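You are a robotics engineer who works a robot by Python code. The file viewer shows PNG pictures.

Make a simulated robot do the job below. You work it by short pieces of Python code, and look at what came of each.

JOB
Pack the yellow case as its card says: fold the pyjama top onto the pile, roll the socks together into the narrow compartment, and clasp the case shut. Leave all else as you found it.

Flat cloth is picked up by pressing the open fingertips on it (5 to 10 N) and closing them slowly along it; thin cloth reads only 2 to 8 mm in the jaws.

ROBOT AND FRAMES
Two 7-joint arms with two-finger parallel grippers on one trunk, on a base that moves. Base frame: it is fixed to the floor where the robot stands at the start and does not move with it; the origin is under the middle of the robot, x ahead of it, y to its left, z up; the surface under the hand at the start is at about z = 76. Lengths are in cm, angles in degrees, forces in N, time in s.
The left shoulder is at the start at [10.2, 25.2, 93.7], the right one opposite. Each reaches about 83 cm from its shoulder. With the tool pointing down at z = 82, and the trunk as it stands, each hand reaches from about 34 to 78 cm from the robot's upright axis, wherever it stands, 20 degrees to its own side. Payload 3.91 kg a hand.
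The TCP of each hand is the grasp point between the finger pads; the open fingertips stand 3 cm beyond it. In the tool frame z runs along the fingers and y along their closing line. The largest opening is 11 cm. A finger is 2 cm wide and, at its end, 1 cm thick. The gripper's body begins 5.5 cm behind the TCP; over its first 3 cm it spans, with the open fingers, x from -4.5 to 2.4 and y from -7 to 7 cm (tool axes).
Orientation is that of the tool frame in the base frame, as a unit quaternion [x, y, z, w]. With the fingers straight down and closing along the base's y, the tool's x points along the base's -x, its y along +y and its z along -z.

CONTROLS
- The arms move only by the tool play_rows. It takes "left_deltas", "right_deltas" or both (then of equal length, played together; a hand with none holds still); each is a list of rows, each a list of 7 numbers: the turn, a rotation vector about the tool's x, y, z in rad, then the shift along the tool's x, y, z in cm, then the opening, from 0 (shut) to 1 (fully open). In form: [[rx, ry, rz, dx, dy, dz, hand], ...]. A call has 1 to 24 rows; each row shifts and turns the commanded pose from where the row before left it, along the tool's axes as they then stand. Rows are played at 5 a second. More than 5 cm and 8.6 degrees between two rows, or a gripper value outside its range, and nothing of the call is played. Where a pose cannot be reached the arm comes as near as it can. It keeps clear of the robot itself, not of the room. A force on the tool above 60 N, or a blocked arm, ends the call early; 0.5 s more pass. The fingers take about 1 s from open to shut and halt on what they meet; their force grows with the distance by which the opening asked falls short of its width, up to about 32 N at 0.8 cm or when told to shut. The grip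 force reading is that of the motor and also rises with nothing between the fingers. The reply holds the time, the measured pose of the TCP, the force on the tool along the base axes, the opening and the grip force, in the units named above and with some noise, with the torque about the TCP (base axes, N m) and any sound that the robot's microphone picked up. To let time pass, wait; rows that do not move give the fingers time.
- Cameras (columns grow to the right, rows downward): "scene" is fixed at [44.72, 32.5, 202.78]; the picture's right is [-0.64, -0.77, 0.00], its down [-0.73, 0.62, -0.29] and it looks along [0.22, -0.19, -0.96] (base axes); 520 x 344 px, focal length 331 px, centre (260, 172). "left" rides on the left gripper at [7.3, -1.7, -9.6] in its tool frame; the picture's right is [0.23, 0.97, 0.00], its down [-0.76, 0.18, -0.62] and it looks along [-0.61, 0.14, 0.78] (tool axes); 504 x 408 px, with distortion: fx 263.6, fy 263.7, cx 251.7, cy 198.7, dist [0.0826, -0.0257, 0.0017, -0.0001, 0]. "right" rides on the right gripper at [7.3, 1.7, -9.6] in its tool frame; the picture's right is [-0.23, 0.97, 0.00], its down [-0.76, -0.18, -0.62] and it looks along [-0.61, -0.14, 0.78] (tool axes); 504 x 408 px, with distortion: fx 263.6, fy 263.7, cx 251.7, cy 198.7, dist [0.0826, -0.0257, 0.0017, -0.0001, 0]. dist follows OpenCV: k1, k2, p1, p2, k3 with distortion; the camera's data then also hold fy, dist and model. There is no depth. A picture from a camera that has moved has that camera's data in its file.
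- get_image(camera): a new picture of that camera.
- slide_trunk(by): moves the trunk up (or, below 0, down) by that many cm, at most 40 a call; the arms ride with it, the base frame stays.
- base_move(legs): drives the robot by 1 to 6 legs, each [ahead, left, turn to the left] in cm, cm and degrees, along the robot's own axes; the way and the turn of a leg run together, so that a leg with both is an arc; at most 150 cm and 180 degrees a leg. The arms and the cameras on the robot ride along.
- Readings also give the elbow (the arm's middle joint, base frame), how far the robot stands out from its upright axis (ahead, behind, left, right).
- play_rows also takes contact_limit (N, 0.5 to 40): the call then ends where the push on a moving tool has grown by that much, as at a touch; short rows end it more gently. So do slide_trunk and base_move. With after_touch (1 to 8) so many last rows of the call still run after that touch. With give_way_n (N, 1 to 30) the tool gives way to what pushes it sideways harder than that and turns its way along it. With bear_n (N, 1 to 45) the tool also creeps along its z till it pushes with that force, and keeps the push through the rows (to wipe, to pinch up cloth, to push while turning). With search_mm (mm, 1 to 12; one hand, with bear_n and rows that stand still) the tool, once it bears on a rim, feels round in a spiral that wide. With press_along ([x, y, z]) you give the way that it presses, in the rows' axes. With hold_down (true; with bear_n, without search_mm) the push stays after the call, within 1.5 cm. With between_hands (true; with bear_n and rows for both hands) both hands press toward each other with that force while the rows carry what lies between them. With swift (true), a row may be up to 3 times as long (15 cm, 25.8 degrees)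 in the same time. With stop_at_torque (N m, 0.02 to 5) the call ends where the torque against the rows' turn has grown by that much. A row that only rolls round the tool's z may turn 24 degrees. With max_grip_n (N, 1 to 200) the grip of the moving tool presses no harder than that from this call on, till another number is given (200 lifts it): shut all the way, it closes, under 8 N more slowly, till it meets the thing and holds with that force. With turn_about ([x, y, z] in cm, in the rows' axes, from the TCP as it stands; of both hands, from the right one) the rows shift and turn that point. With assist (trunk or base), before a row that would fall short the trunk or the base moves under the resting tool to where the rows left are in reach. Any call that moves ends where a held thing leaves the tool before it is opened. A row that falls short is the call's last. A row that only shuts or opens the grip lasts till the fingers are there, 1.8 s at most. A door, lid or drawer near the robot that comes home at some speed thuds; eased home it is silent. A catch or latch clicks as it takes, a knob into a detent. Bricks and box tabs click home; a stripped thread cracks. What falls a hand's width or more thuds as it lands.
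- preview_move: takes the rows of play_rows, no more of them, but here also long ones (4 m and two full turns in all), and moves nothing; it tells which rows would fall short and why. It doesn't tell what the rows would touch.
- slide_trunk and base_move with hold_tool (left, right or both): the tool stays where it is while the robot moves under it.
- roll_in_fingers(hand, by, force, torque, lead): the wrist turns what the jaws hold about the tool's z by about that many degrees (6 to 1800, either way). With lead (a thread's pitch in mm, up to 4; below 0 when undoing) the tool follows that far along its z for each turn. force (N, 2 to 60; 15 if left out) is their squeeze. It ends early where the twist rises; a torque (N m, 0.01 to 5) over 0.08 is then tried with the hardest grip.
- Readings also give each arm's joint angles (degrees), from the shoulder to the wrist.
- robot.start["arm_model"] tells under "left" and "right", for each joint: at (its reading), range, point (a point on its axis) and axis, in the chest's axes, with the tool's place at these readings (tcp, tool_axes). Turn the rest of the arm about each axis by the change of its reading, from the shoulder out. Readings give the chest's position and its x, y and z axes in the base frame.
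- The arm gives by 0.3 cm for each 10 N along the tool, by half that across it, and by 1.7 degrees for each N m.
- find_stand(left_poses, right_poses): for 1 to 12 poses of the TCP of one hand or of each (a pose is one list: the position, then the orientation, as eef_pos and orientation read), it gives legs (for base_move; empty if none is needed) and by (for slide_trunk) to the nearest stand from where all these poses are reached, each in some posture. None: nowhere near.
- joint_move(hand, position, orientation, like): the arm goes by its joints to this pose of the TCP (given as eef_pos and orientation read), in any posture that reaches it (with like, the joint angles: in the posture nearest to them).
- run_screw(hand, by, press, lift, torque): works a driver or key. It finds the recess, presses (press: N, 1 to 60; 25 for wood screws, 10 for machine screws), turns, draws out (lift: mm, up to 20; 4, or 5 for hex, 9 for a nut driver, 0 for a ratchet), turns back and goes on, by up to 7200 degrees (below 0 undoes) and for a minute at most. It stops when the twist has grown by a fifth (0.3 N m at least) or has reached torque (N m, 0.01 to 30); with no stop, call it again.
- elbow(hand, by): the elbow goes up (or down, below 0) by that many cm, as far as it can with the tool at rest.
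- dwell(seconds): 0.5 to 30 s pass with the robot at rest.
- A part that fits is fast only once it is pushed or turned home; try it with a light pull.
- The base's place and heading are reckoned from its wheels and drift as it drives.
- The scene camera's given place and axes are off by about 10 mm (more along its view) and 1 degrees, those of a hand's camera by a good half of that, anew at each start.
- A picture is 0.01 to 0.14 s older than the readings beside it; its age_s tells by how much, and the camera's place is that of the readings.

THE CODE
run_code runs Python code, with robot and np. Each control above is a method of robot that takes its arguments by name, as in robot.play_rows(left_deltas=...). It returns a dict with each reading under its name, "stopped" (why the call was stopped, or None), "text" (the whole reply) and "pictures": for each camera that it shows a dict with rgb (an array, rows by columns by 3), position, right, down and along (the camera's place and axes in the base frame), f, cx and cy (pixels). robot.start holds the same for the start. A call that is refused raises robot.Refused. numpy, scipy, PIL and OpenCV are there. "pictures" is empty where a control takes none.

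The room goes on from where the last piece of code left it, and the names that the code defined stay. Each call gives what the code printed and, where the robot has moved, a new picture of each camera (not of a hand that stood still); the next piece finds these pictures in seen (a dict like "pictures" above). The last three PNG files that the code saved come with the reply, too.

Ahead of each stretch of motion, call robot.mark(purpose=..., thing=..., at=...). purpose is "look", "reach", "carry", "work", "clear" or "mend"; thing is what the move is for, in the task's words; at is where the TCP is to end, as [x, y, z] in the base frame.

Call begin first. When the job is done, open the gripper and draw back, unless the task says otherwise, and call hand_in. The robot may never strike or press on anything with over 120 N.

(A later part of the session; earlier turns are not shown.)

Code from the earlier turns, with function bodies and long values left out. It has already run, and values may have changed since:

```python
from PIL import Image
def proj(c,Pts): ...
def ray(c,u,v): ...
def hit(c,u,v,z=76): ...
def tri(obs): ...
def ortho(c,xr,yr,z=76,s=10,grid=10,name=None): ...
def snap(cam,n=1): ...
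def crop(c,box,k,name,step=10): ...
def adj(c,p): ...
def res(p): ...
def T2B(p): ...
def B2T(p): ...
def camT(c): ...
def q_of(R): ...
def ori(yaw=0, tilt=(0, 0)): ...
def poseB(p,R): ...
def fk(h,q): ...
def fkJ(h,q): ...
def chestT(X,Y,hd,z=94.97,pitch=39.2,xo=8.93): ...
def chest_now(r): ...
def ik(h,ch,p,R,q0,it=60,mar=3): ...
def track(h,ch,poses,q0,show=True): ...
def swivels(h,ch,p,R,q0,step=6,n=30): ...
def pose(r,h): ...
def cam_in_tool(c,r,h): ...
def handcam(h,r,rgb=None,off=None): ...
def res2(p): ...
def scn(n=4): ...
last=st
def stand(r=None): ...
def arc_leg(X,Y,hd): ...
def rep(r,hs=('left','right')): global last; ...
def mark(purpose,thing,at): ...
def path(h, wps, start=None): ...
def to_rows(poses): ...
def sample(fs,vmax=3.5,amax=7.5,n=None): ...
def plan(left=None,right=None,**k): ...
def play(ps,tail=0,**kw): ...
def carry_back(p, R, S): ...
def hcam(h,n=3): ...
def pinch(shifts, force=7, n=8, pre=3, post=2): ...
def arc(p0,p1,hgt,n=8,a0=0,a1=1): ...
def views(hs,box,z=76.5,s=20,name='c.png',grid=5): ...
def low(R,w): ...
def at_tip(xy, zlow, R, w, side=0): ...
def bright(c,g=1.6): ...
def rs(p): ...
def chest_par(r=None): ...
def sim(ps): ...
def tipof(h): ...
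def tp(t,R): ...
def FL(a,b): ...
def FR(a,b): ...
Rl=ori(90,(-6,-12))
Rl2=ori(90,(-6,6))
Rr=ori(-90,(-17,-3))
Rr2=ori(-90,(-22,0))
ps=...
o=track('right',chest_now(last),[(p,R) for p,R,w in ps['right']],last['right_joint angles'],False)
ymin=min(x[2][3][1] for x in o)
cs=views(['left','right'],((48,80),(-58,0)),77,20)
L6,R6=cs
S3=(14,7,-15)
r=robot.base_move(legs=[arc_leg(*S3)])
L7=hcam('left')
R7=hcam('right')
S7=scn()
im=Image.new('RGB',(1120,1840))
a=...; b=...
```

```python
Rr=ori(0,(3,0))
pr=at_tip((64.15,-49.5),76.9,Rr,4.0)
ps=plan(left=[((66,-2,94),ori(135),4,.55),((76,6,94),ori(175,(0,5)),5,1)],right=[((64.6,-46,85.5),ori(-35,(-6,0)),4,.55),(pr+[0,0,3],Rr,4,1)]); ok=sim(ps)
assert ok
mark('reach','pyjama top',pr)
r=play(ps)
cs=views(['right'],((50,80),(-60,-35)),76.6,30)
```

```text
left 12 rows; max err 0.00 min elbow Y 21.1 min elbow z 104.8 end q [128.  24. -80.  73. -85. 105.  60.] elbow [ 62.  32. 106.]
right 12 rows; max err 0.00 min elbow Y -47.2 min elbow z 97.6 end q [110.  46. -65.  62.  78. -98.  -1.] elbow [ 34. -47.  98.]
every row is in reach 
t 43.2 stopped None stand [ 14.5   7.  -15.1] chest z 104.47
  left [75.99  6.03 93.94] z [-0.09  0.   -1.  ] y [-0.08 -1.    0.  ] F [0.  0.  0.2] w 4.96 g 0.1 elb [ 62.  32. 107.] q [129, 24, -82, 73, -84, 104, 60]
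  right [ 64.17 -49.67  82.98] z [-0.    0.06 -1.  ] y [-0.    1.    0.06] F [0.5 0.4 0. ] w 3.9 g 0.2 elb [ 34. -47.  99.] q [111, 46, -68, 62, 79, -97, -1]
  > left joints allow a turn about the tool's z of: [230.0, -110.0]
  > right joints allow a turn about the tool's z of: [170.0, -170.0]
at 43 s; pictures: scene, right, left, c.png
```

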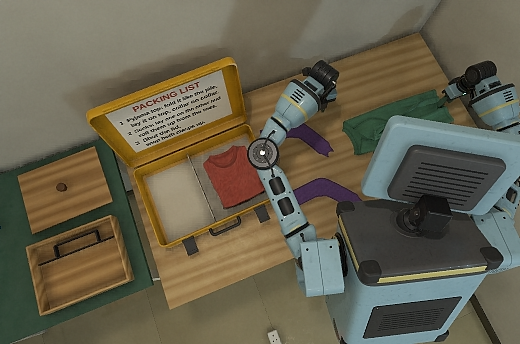

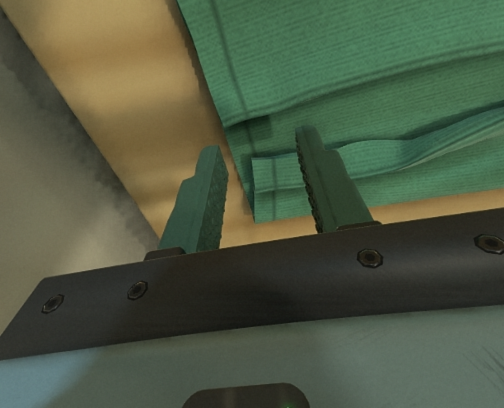

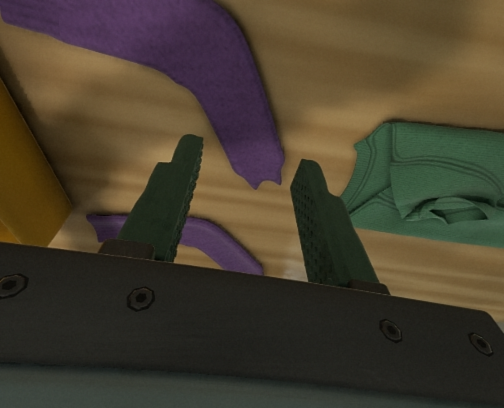

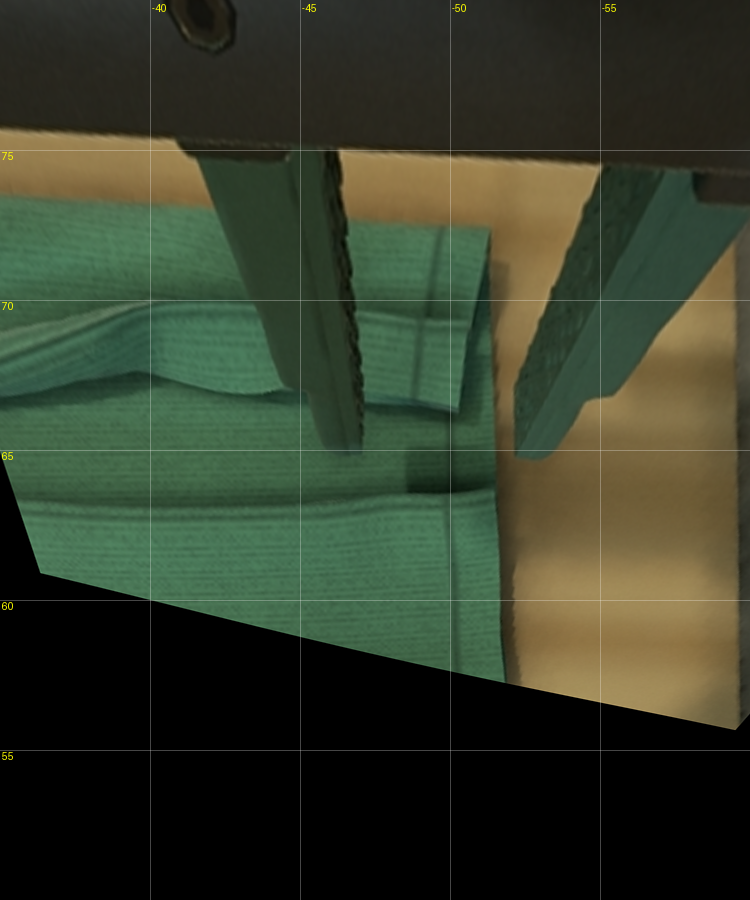

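```python
pr=at_tip((64.4,-49.95),76.6,Rr,4.0)
ps=plan(right=[(pr,Rr,4)],vmax=1.5); assert sim(ps)
r=play(ps)
r=pinch({'right':(0,1.8,0)},n=8,pre=4)
```

```text
right 3 rows; max err 0.01 min elbow Y -47.1 min elbow z 97.7 end q [109.  45. -69.  60.  78. -94.  -2.] elbow [ 34. -47.  98.]
every row is in reach 
t 44.2 stopped None stand [ 14.5   7.  -15.1] chest z 104.47
  right [ 64.42 -50.13  79.75] z [-0.    0.06 -1.  ] y [-0.    1.    0.06] F [-0.2  0.3 -0.3] w 3.9 g 0.0 elb [ 34. -47.  98.] q [108, 45, -68, 60, 78, -94, -3]
  > right joints allow a turn about the tool's z of: [170.0, -170.0]
t 47.1 stopped None stand [ 14.5   7.  -15.1] chest z 104.47
  right [ 64.47 -48.41  79.39] z [ 0.    0.05 -1.  ] y [0.01 1.   0.05] F [-0.7 -2.   7.5] w 0.38 g 31.7 elb [ 34. -47.  97.] q [107, 45, -68, 63, 78, -94, 1]
  > right joints allow a turn about the tool's z of: [170.0, -170.0]
at 47 s; pictures: scene, right
```

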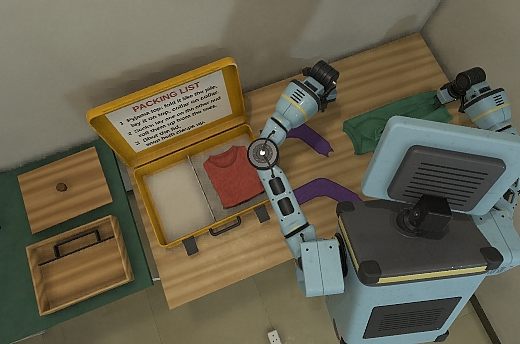

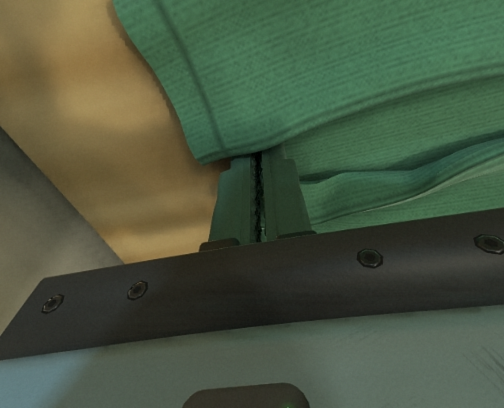

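```python
tR0=tipof('right'); print(tR0)
def FR(a,b,n=6):
    o=[]
    for p,s in arc(tR0,(64.8,-12.2,78.6),14.5,n,a,b):
        R=ori(0,(3-38*s,-14*min(1,2*s))); o.append((tp(p,R),R,0))
    return o
ps=plan(right=FR(0,1,12),vmax=2.4); assert sim(ps)
ps=plan(right=FR(0,.38),vmax=2.2)
mark('work','pyjama top',(64.2,-10.5,81))
r=play(ps)
crop(bright(scn(),1.3),(320,50,490,170),7,'b.png',0)
Lx=hcam('left');Image.fromarray(Lx['rgb']).save('a.png')
```

```text
[ 64.47947853 -48.26087477  76.39389681]
right 22 rows; max err 0.02 min elbow Y -47.9 min elbow z 97.1 end q [ 120.    4.  -98.   91.   61. -111.   69.] elbow [ 48. -28. 101.]
every row is in reach 
t 49.4 stopped None stand [ 14.5   7.  -15.1] chest z 104.58
  right [ 63.98 -36.17  93.09] z [ 0.18 -0.2  -0.96] y [ 0.02  0.98 -0.2 ] F [-0.9 -0.3 -0.5] w 0.35 g 32.7 elb [ 35. -47. 102.] q [117, 44, -66, 95, 70, -106, 30]
  > right joints allow a turn about the tool's z of: [140.0, -200.0]
at 50 s; pictures: scene, right, b.png, a.png
```

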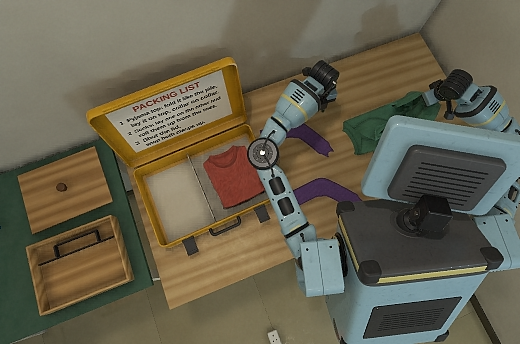

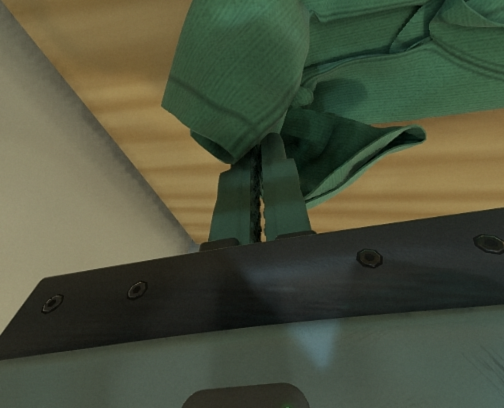

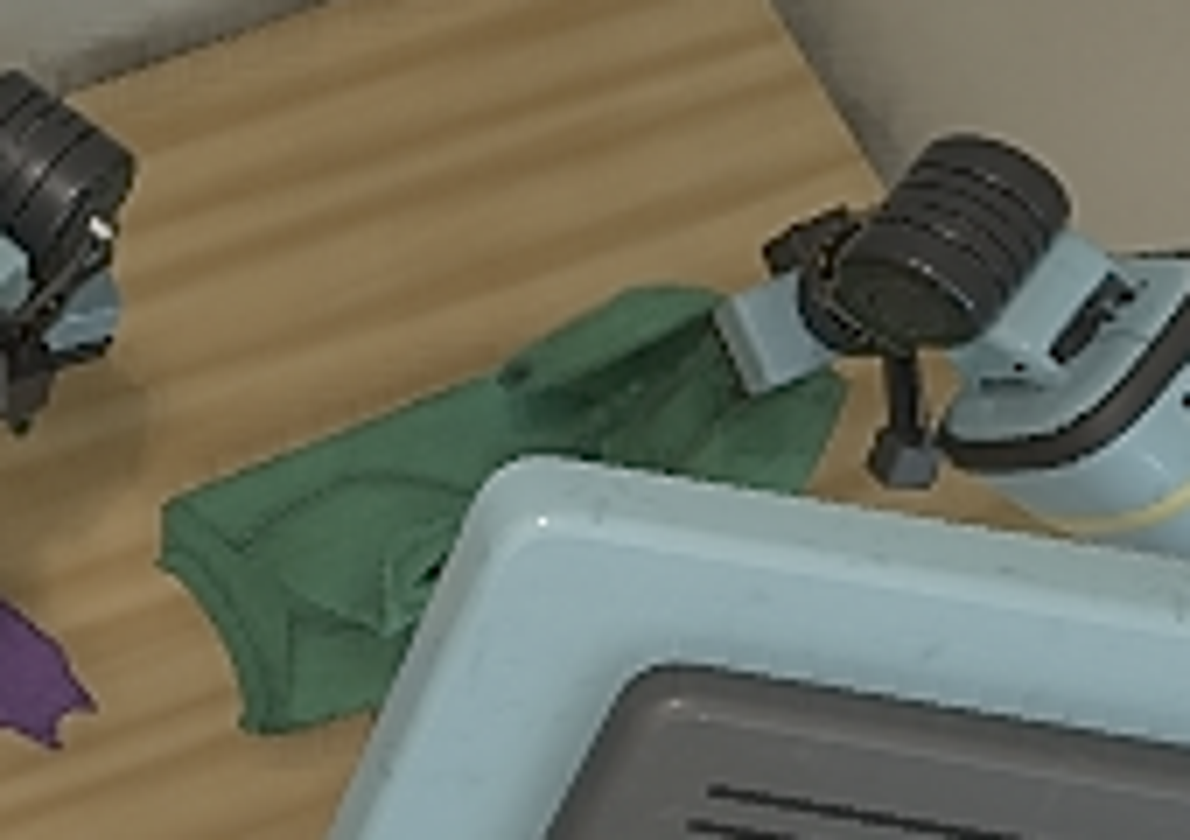

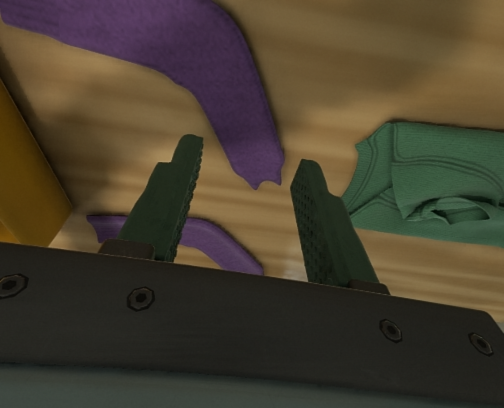

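```python
R8=hcam('right');S8=scn(6)
crop(bright(R8,1.4),(130,0,504,240),4,'a.png')
crop(bright(S8,1.4),(370,70,460,130),16,'b.png',5)
p,e=tri([(R8,425,134),(S8,392,104)]);print(p,e,tipof('right'))
print(proj(S8,tipof('right')))
```

```text
[ 69.16043847 -27.23063417  84.93222571] [0.38992318369150075, 0.3899231836915063] [ 64.51892718 -36.75599827  90.19911111]
[425.20893407 100.43031472]
at 50 s; pictures: a.png, b.png
```

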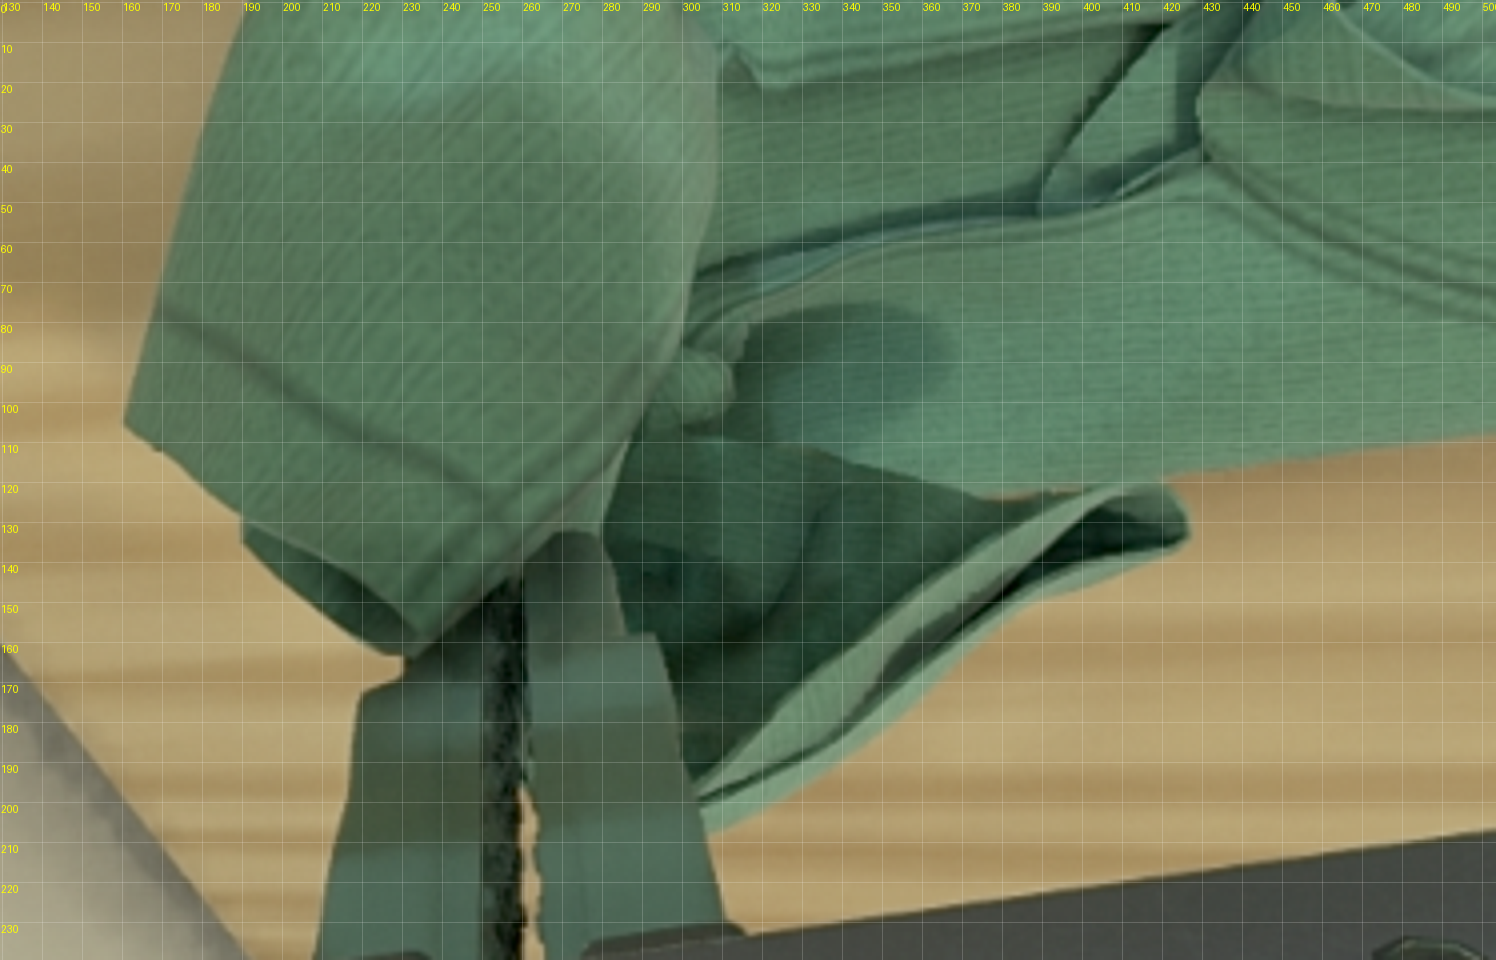

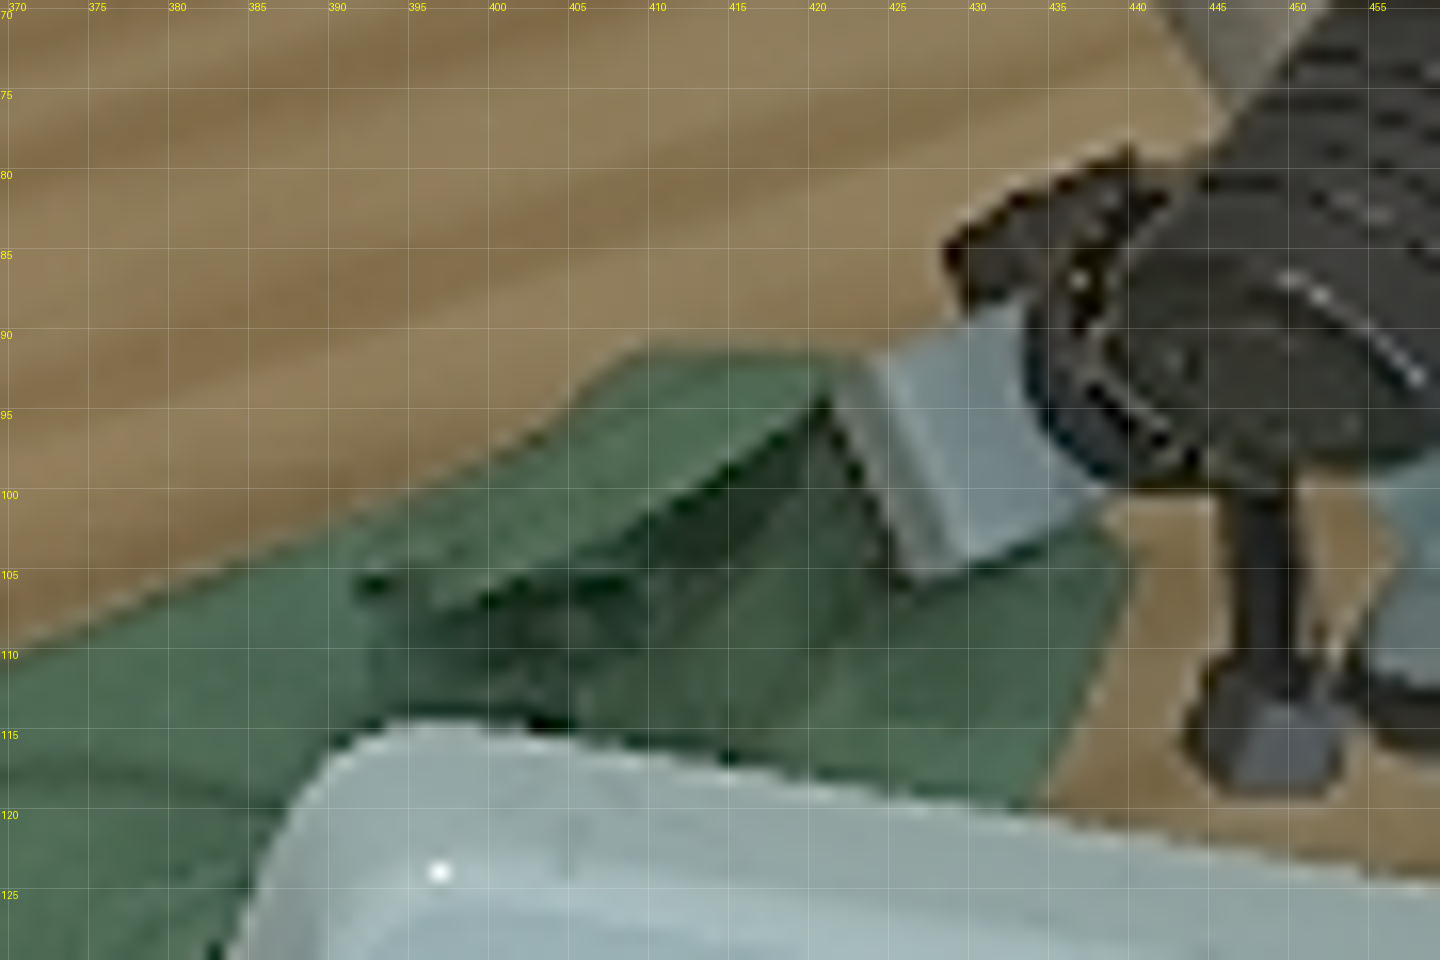

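```python
def Rr_(yaw,a,b): return ori(yaw,(a,b))
W=[((63.3,-30,92.5),Rr_(6,-17,-12)),((62.2,-23,91),Rr_(10,-23,-12))]
ps=plan(right=[(tp(p,R),R,0) for p,R in W],vmax=2.2); assert sim(ps)
r=play(ps)
R9=hcam('right');S9=scn(6);L9=hcam('left')
crop(bright(S9,1.3),(320,60,450,160),9,'b.png',0)
crop(bright(L9,1.4),(300,60,504,300),5,'a.png',0)
```

```text
right 7 rows; max err 0.00 min elbow Y -46.6 min elbow z 101.5 end q [ 129.   29.  -83.  106.   74. -112.   47.] elbow [ 41. -40. 106.]
every row is in reach 
t 52.3 stopped None stand [ 14.5   7.  -15.1] chest z 104.55
  right [ 61.57 -21.84  93.59] z [ 0.2  -0.39 -0.9 ] y [-0.13  0.9  -0.42] F [-0.  -0.2 -0.3] w 0.35 g 31.9 elb [ 41. -40. 111.] q [138, 29, -94, 107, 80, -103, 50]
  > right joints allow a turn about the tool's z of: [120.0, -220.0]
at 53 s; pictures: scene, right, b.png, a.png
```

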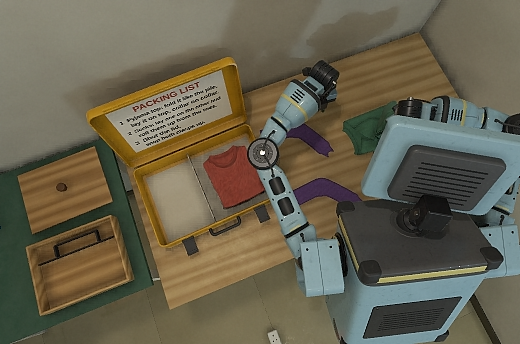

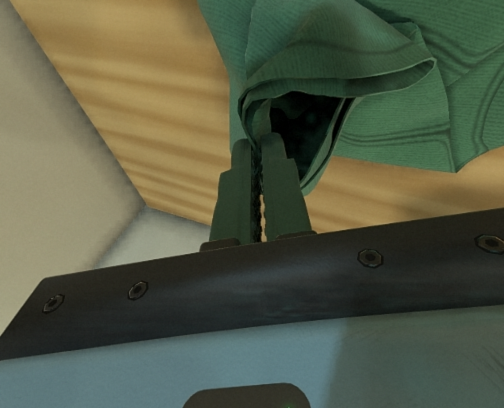

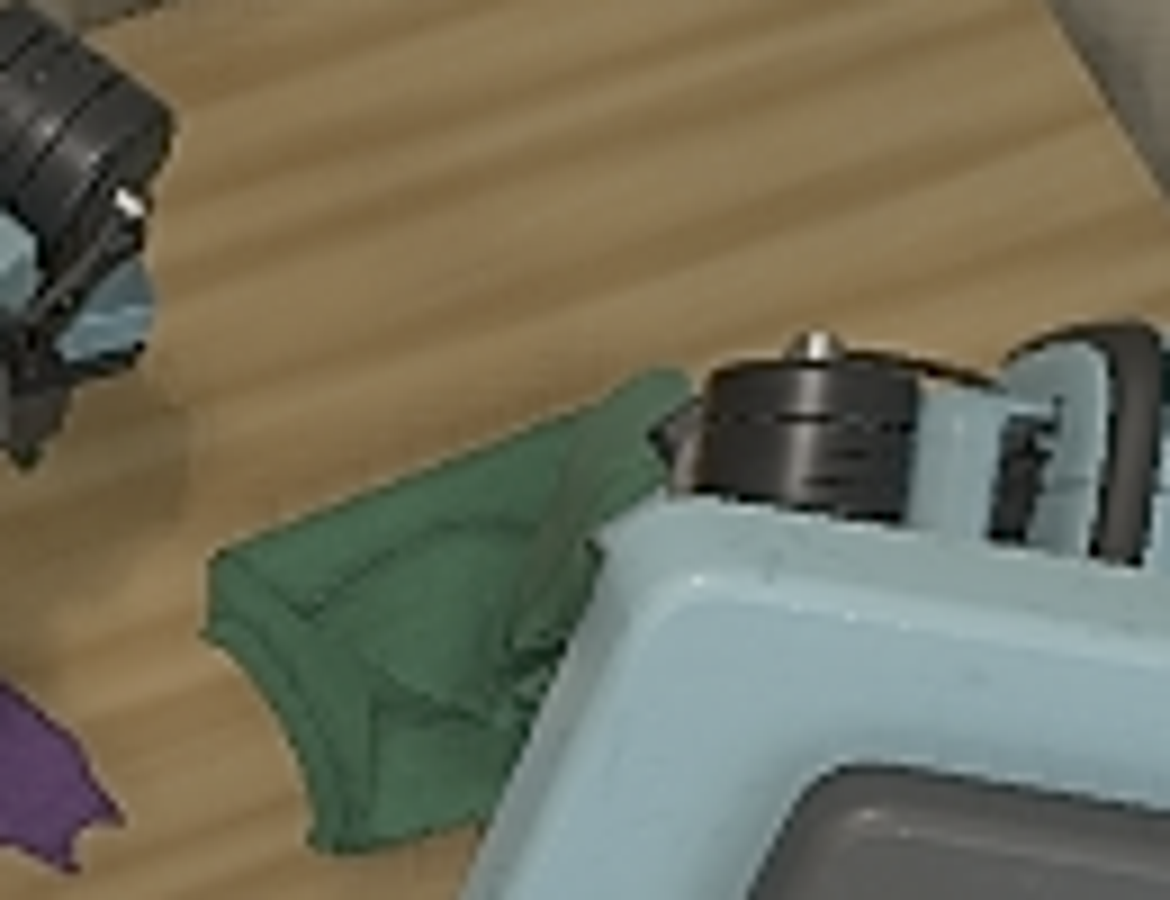

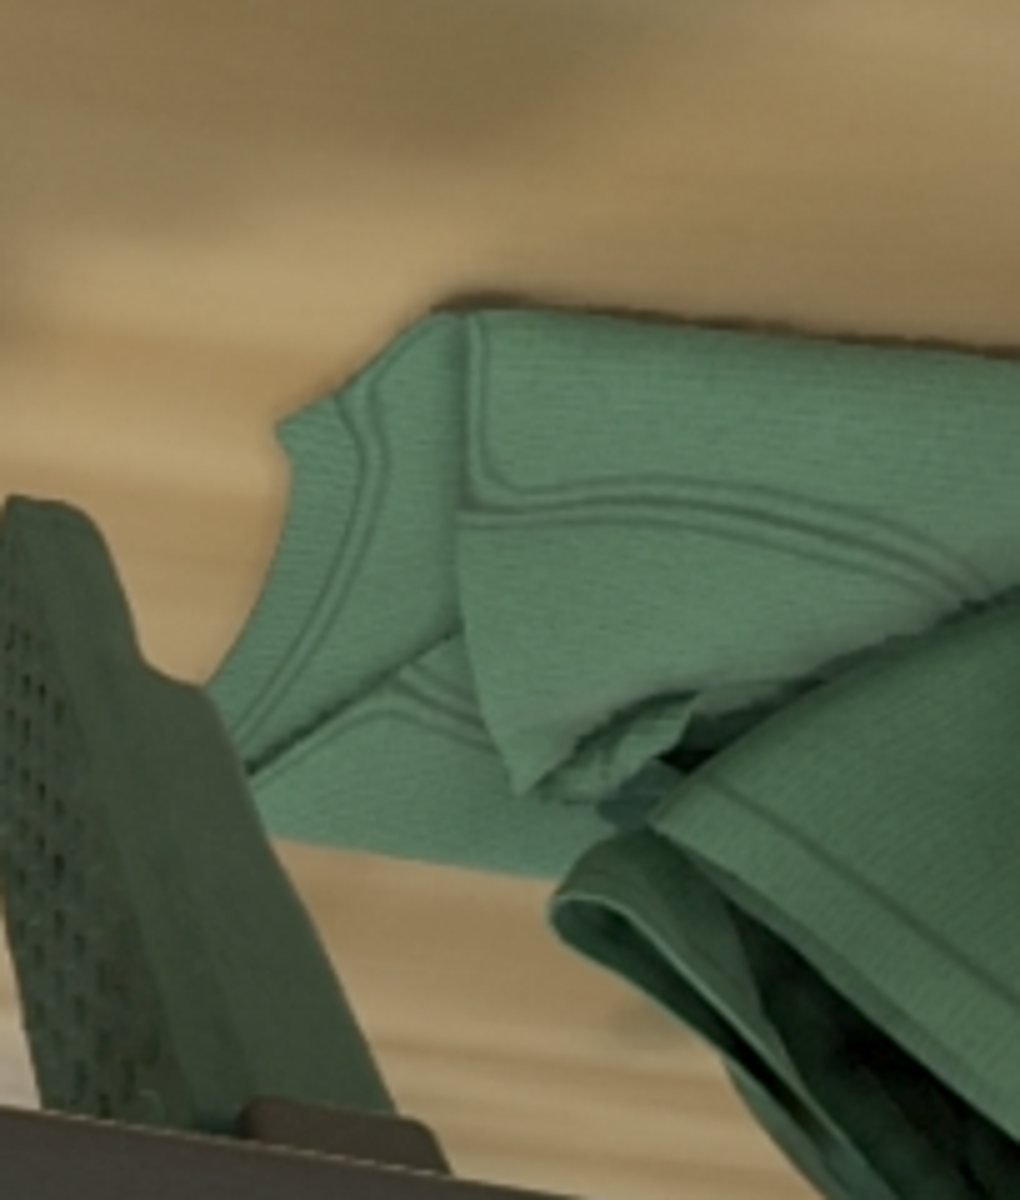

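```python
print(tri([(R9,436,62),(L9,410,242)]),tri([(L9,430,225),(S9,376,133)]),tipof('right'))
W=[((63.0,-17,88),Rr_(5,-32,-12)),((63.8,-13.5,84.5),Rr_(0,-40,-12))]
ps=plan(right=[(tp(p,R),R,0) for p,R in W],vmax=2.0); assert sim(ps)
r=play(ps)
R10=hcam('right');S10=scn(6);L10=hcam('left')
crop(bright(S10,1.3),(320,60,450,160),9,'b.png',0)
crop(bright(L10,1.4),(300,60,504,300),5,'a.png',0)
```

```text
(array([ 60.92686031, -15.23002622,  82.04930422]), [0.15059763623753303, 0.15059763623752057]) (array([ 61.9587992 , -18.2068236 ,  79.93181691]), [0.24840245348616155, 0.24840245348616308]) [ 62.18107949 -23.00520428  90.89591753]
right 7 rows; max err 0.00 min elbow Y -40.2 min elbow z 107.6 end q [ 132.    3. -104.   93.   74. -111.   71.] elbow [ 48. -27. 108.]
every row is in reach 
t 54.7 stopped None stand [ 14.5   7.  -15.1] chest z 104.48
  right [ 63.25 -11.64  86.77] z [ 0.2  -0.64 -0.75] y [ 0.07  0.77 -0.64] F [-0.6 -0.3 -0.3] w 0.35 g 32.2 elb [ 47. -26. 112.] q [140, 1, -112, 93, 82, -103, 72]
  > right joints allow a turn about the tool's z of: [100.0, -240.0]
at 55 s; pictures: scene, right, b.png, a.png
```

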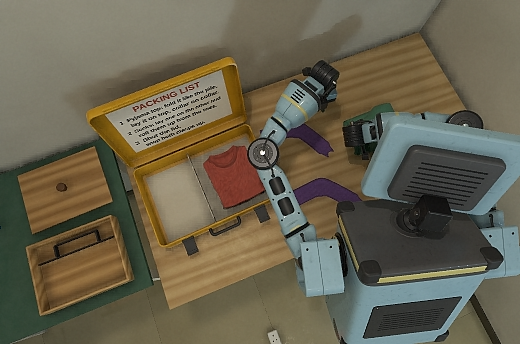

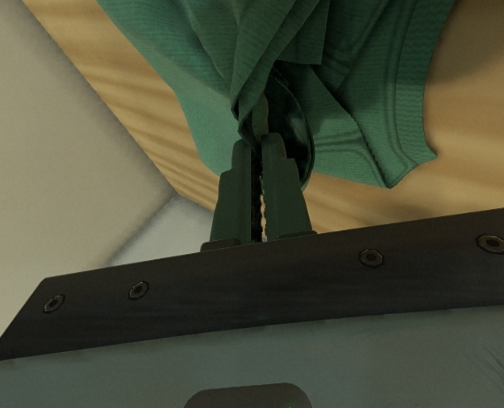

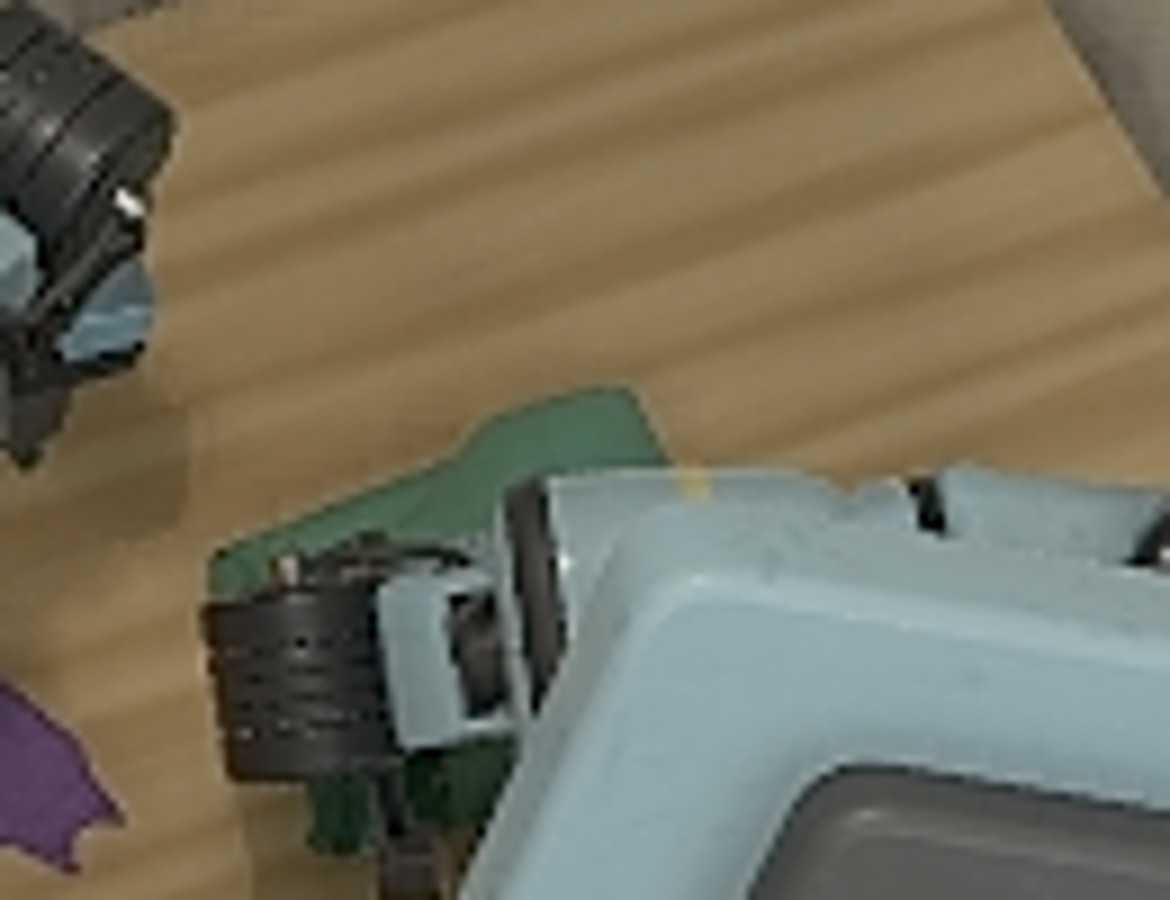

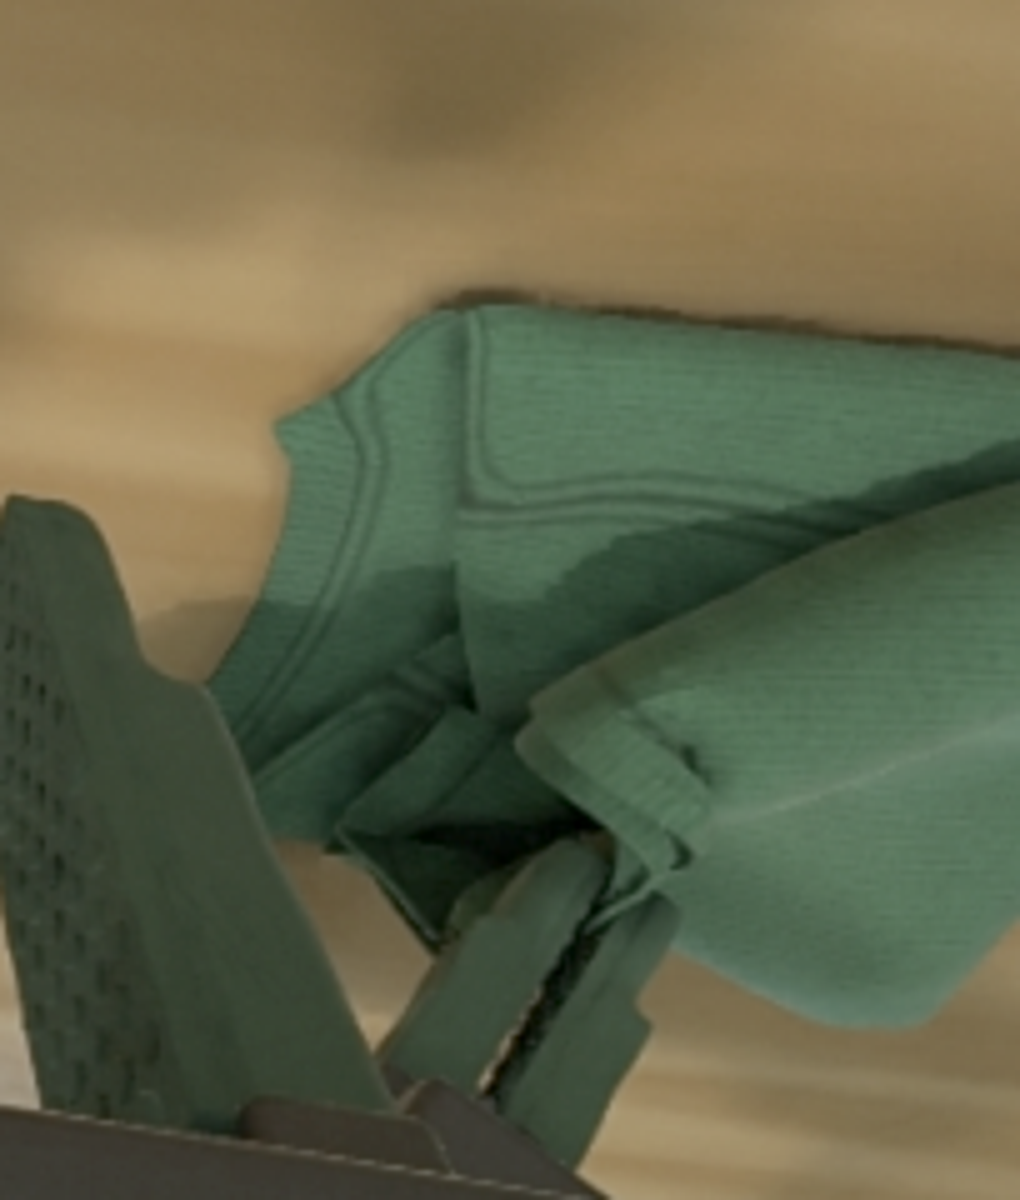

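```python
W=[((64.4,-12.2,81.5),Rr_(0,-42,-12)),((64.8,-11.6,78.8),Rr_(0,-42,-10))]
ps=plan(right=[(tp(p,R),R,0) for p,R in W],vmax=1.5); assert sim(ps)
r=play(ps)
R11=hcam('right');S11=scn(6);L11=hcam('left')
ortho(S11,(48,82),(-40,0),78,25,5,'b.png')
crop(bright(L11,1.4),(300,60,504,300),5,'a.png',0)
```

```text
right 5 rows; max err 0.03 min elbow Y -25.8 min elbow z 107.4 end q [ 133.   -6. -116.   84.   80. -101.   72.] elbow [ 49. -22. 107.]
every row is in reach 
t 56.2 stopped None stand [ 14.5   7.  -15.1] chest z 104.37
  right [64.3  -9.56 80.93] z [ 0.16 -0.67 -0.73] y [ 0.06  0.74 -0.67] F [-0.9 -0.2 -0.6] w 0.35 g 31.9 elb [ 49. -22. 107.] q [134, -6, -116, 84, 81, -101, 72]
  > right joints allow a turn about the tool's z of: [100.0, -240.0]
at 56 s; pictures: scene, right, b.png, a.png
```

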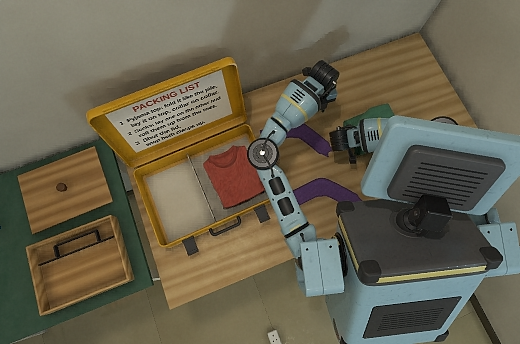

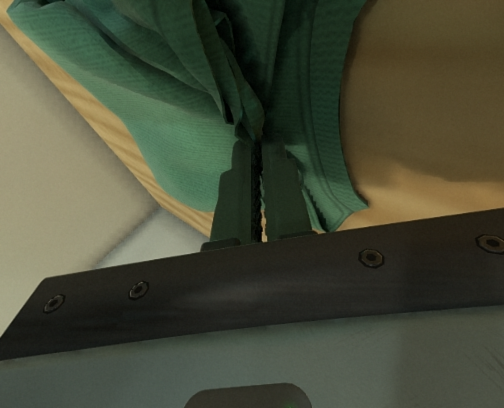

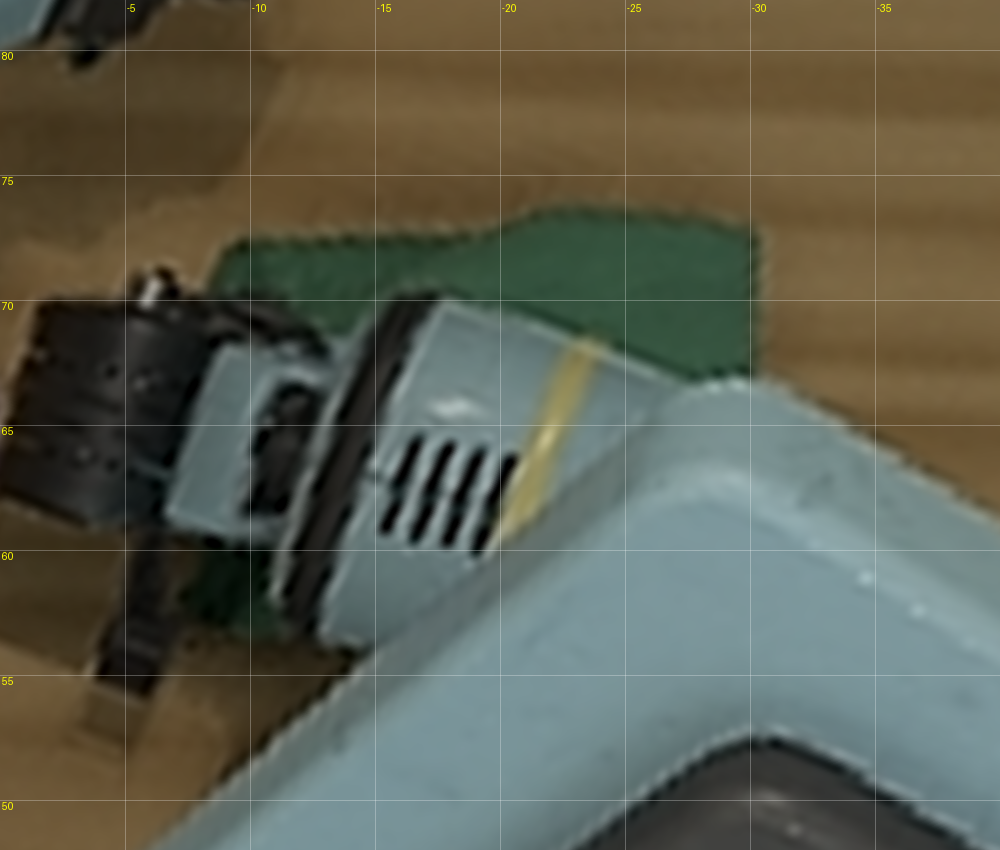

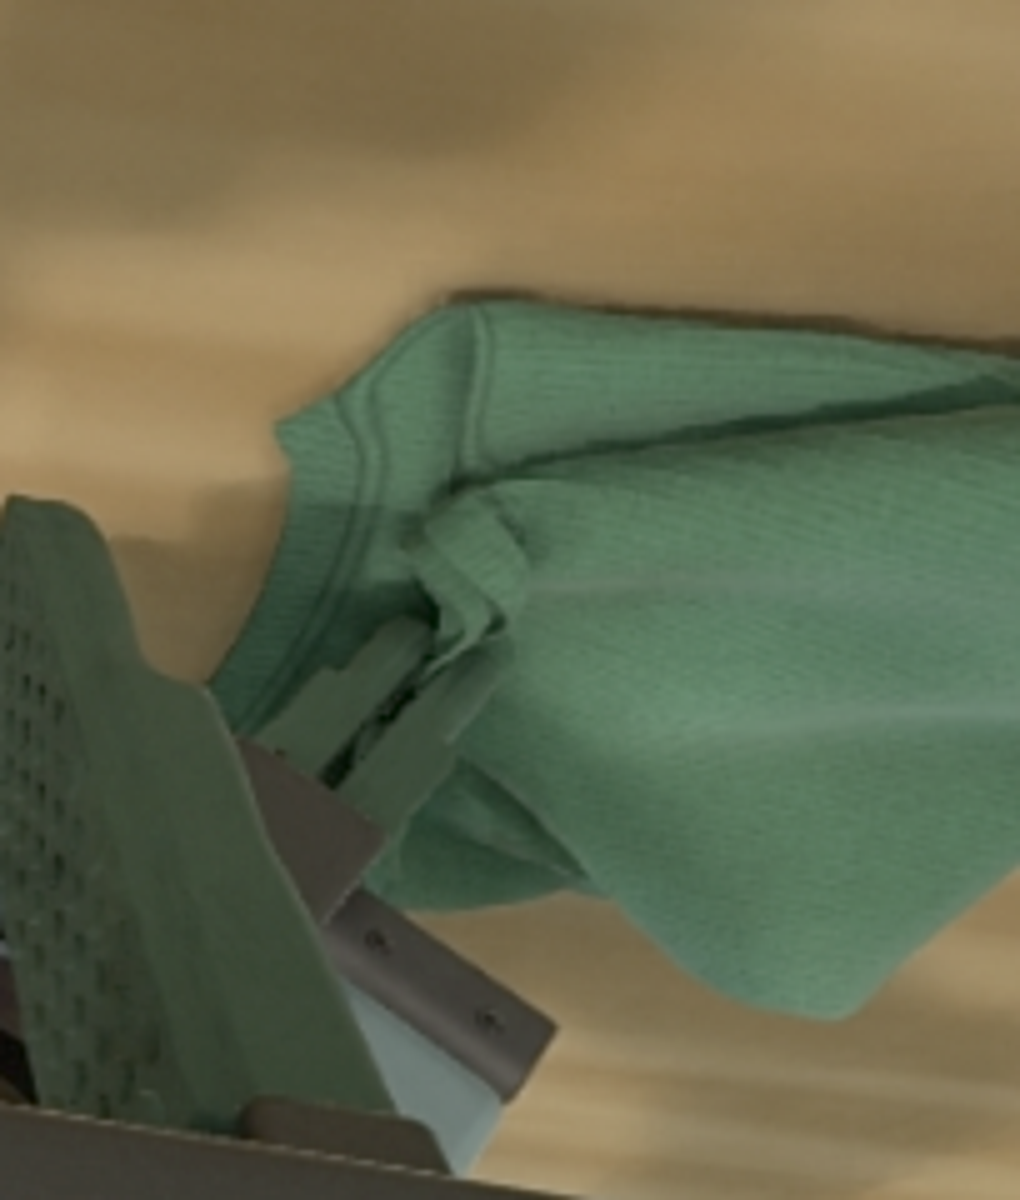

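```python
Ra=ori(0,(-25,-10));Rb=ori(0,(0,-10))
ps=plan(right=[(at_tip((64.8,-11.9),78.4,Ra,2.5,-1),Ra,2.5,.25),(at_tip((64.8,-7.6),77.9,Rb,2.5,-1),Rb,2.5,.6),((57,-12,92),ori(0,(0,-12)),5,1)],vmax=2.2); assert sim(ps)
mark('clear','pyjama top',(57,-12,92))
r=play(ps)
R12=hcam('right');S12=scn(6);L12=hcam('left')
a=ortho(R12,(46,82),(-38,-2),78,22,5);b=ortho(L12,(46,82),(-38,-2),78,22,5)
im=Image.new('RGB',(1584,792));im.paste(a,(0,0));im.paste(b,(792,0));im.save('c.png')
crop(bright(R12,1.3),(0,0,400,290),4,'a.png',0)
```

```text
right 13 rows; max err 0.05 min elbow Y -40.2 min elbow z 105.1 end q [140.  29. -94. 116.  93. -83.  72.] elbow [ 40. -40. 111.]
every row is in reach 
t 59.4 stopped None stand [ 14.5   7.  -15.1] chest z 104.56
  right [ 57.03 -12.01  92.07] z [ 0.21 -0.   -0.98] y [ 0.  1. -0.] F [-0.5  0.2 -0.6] w 5.09 g 0.1 elb [ 41. -40. 111.] q [139, 29, -94, 116, 92, -84, 72]
  > right joints allow a turn about the tool's z of: [100.0, -240.0]
at 59 s; pictures: scene, right, c.png, a.png
```

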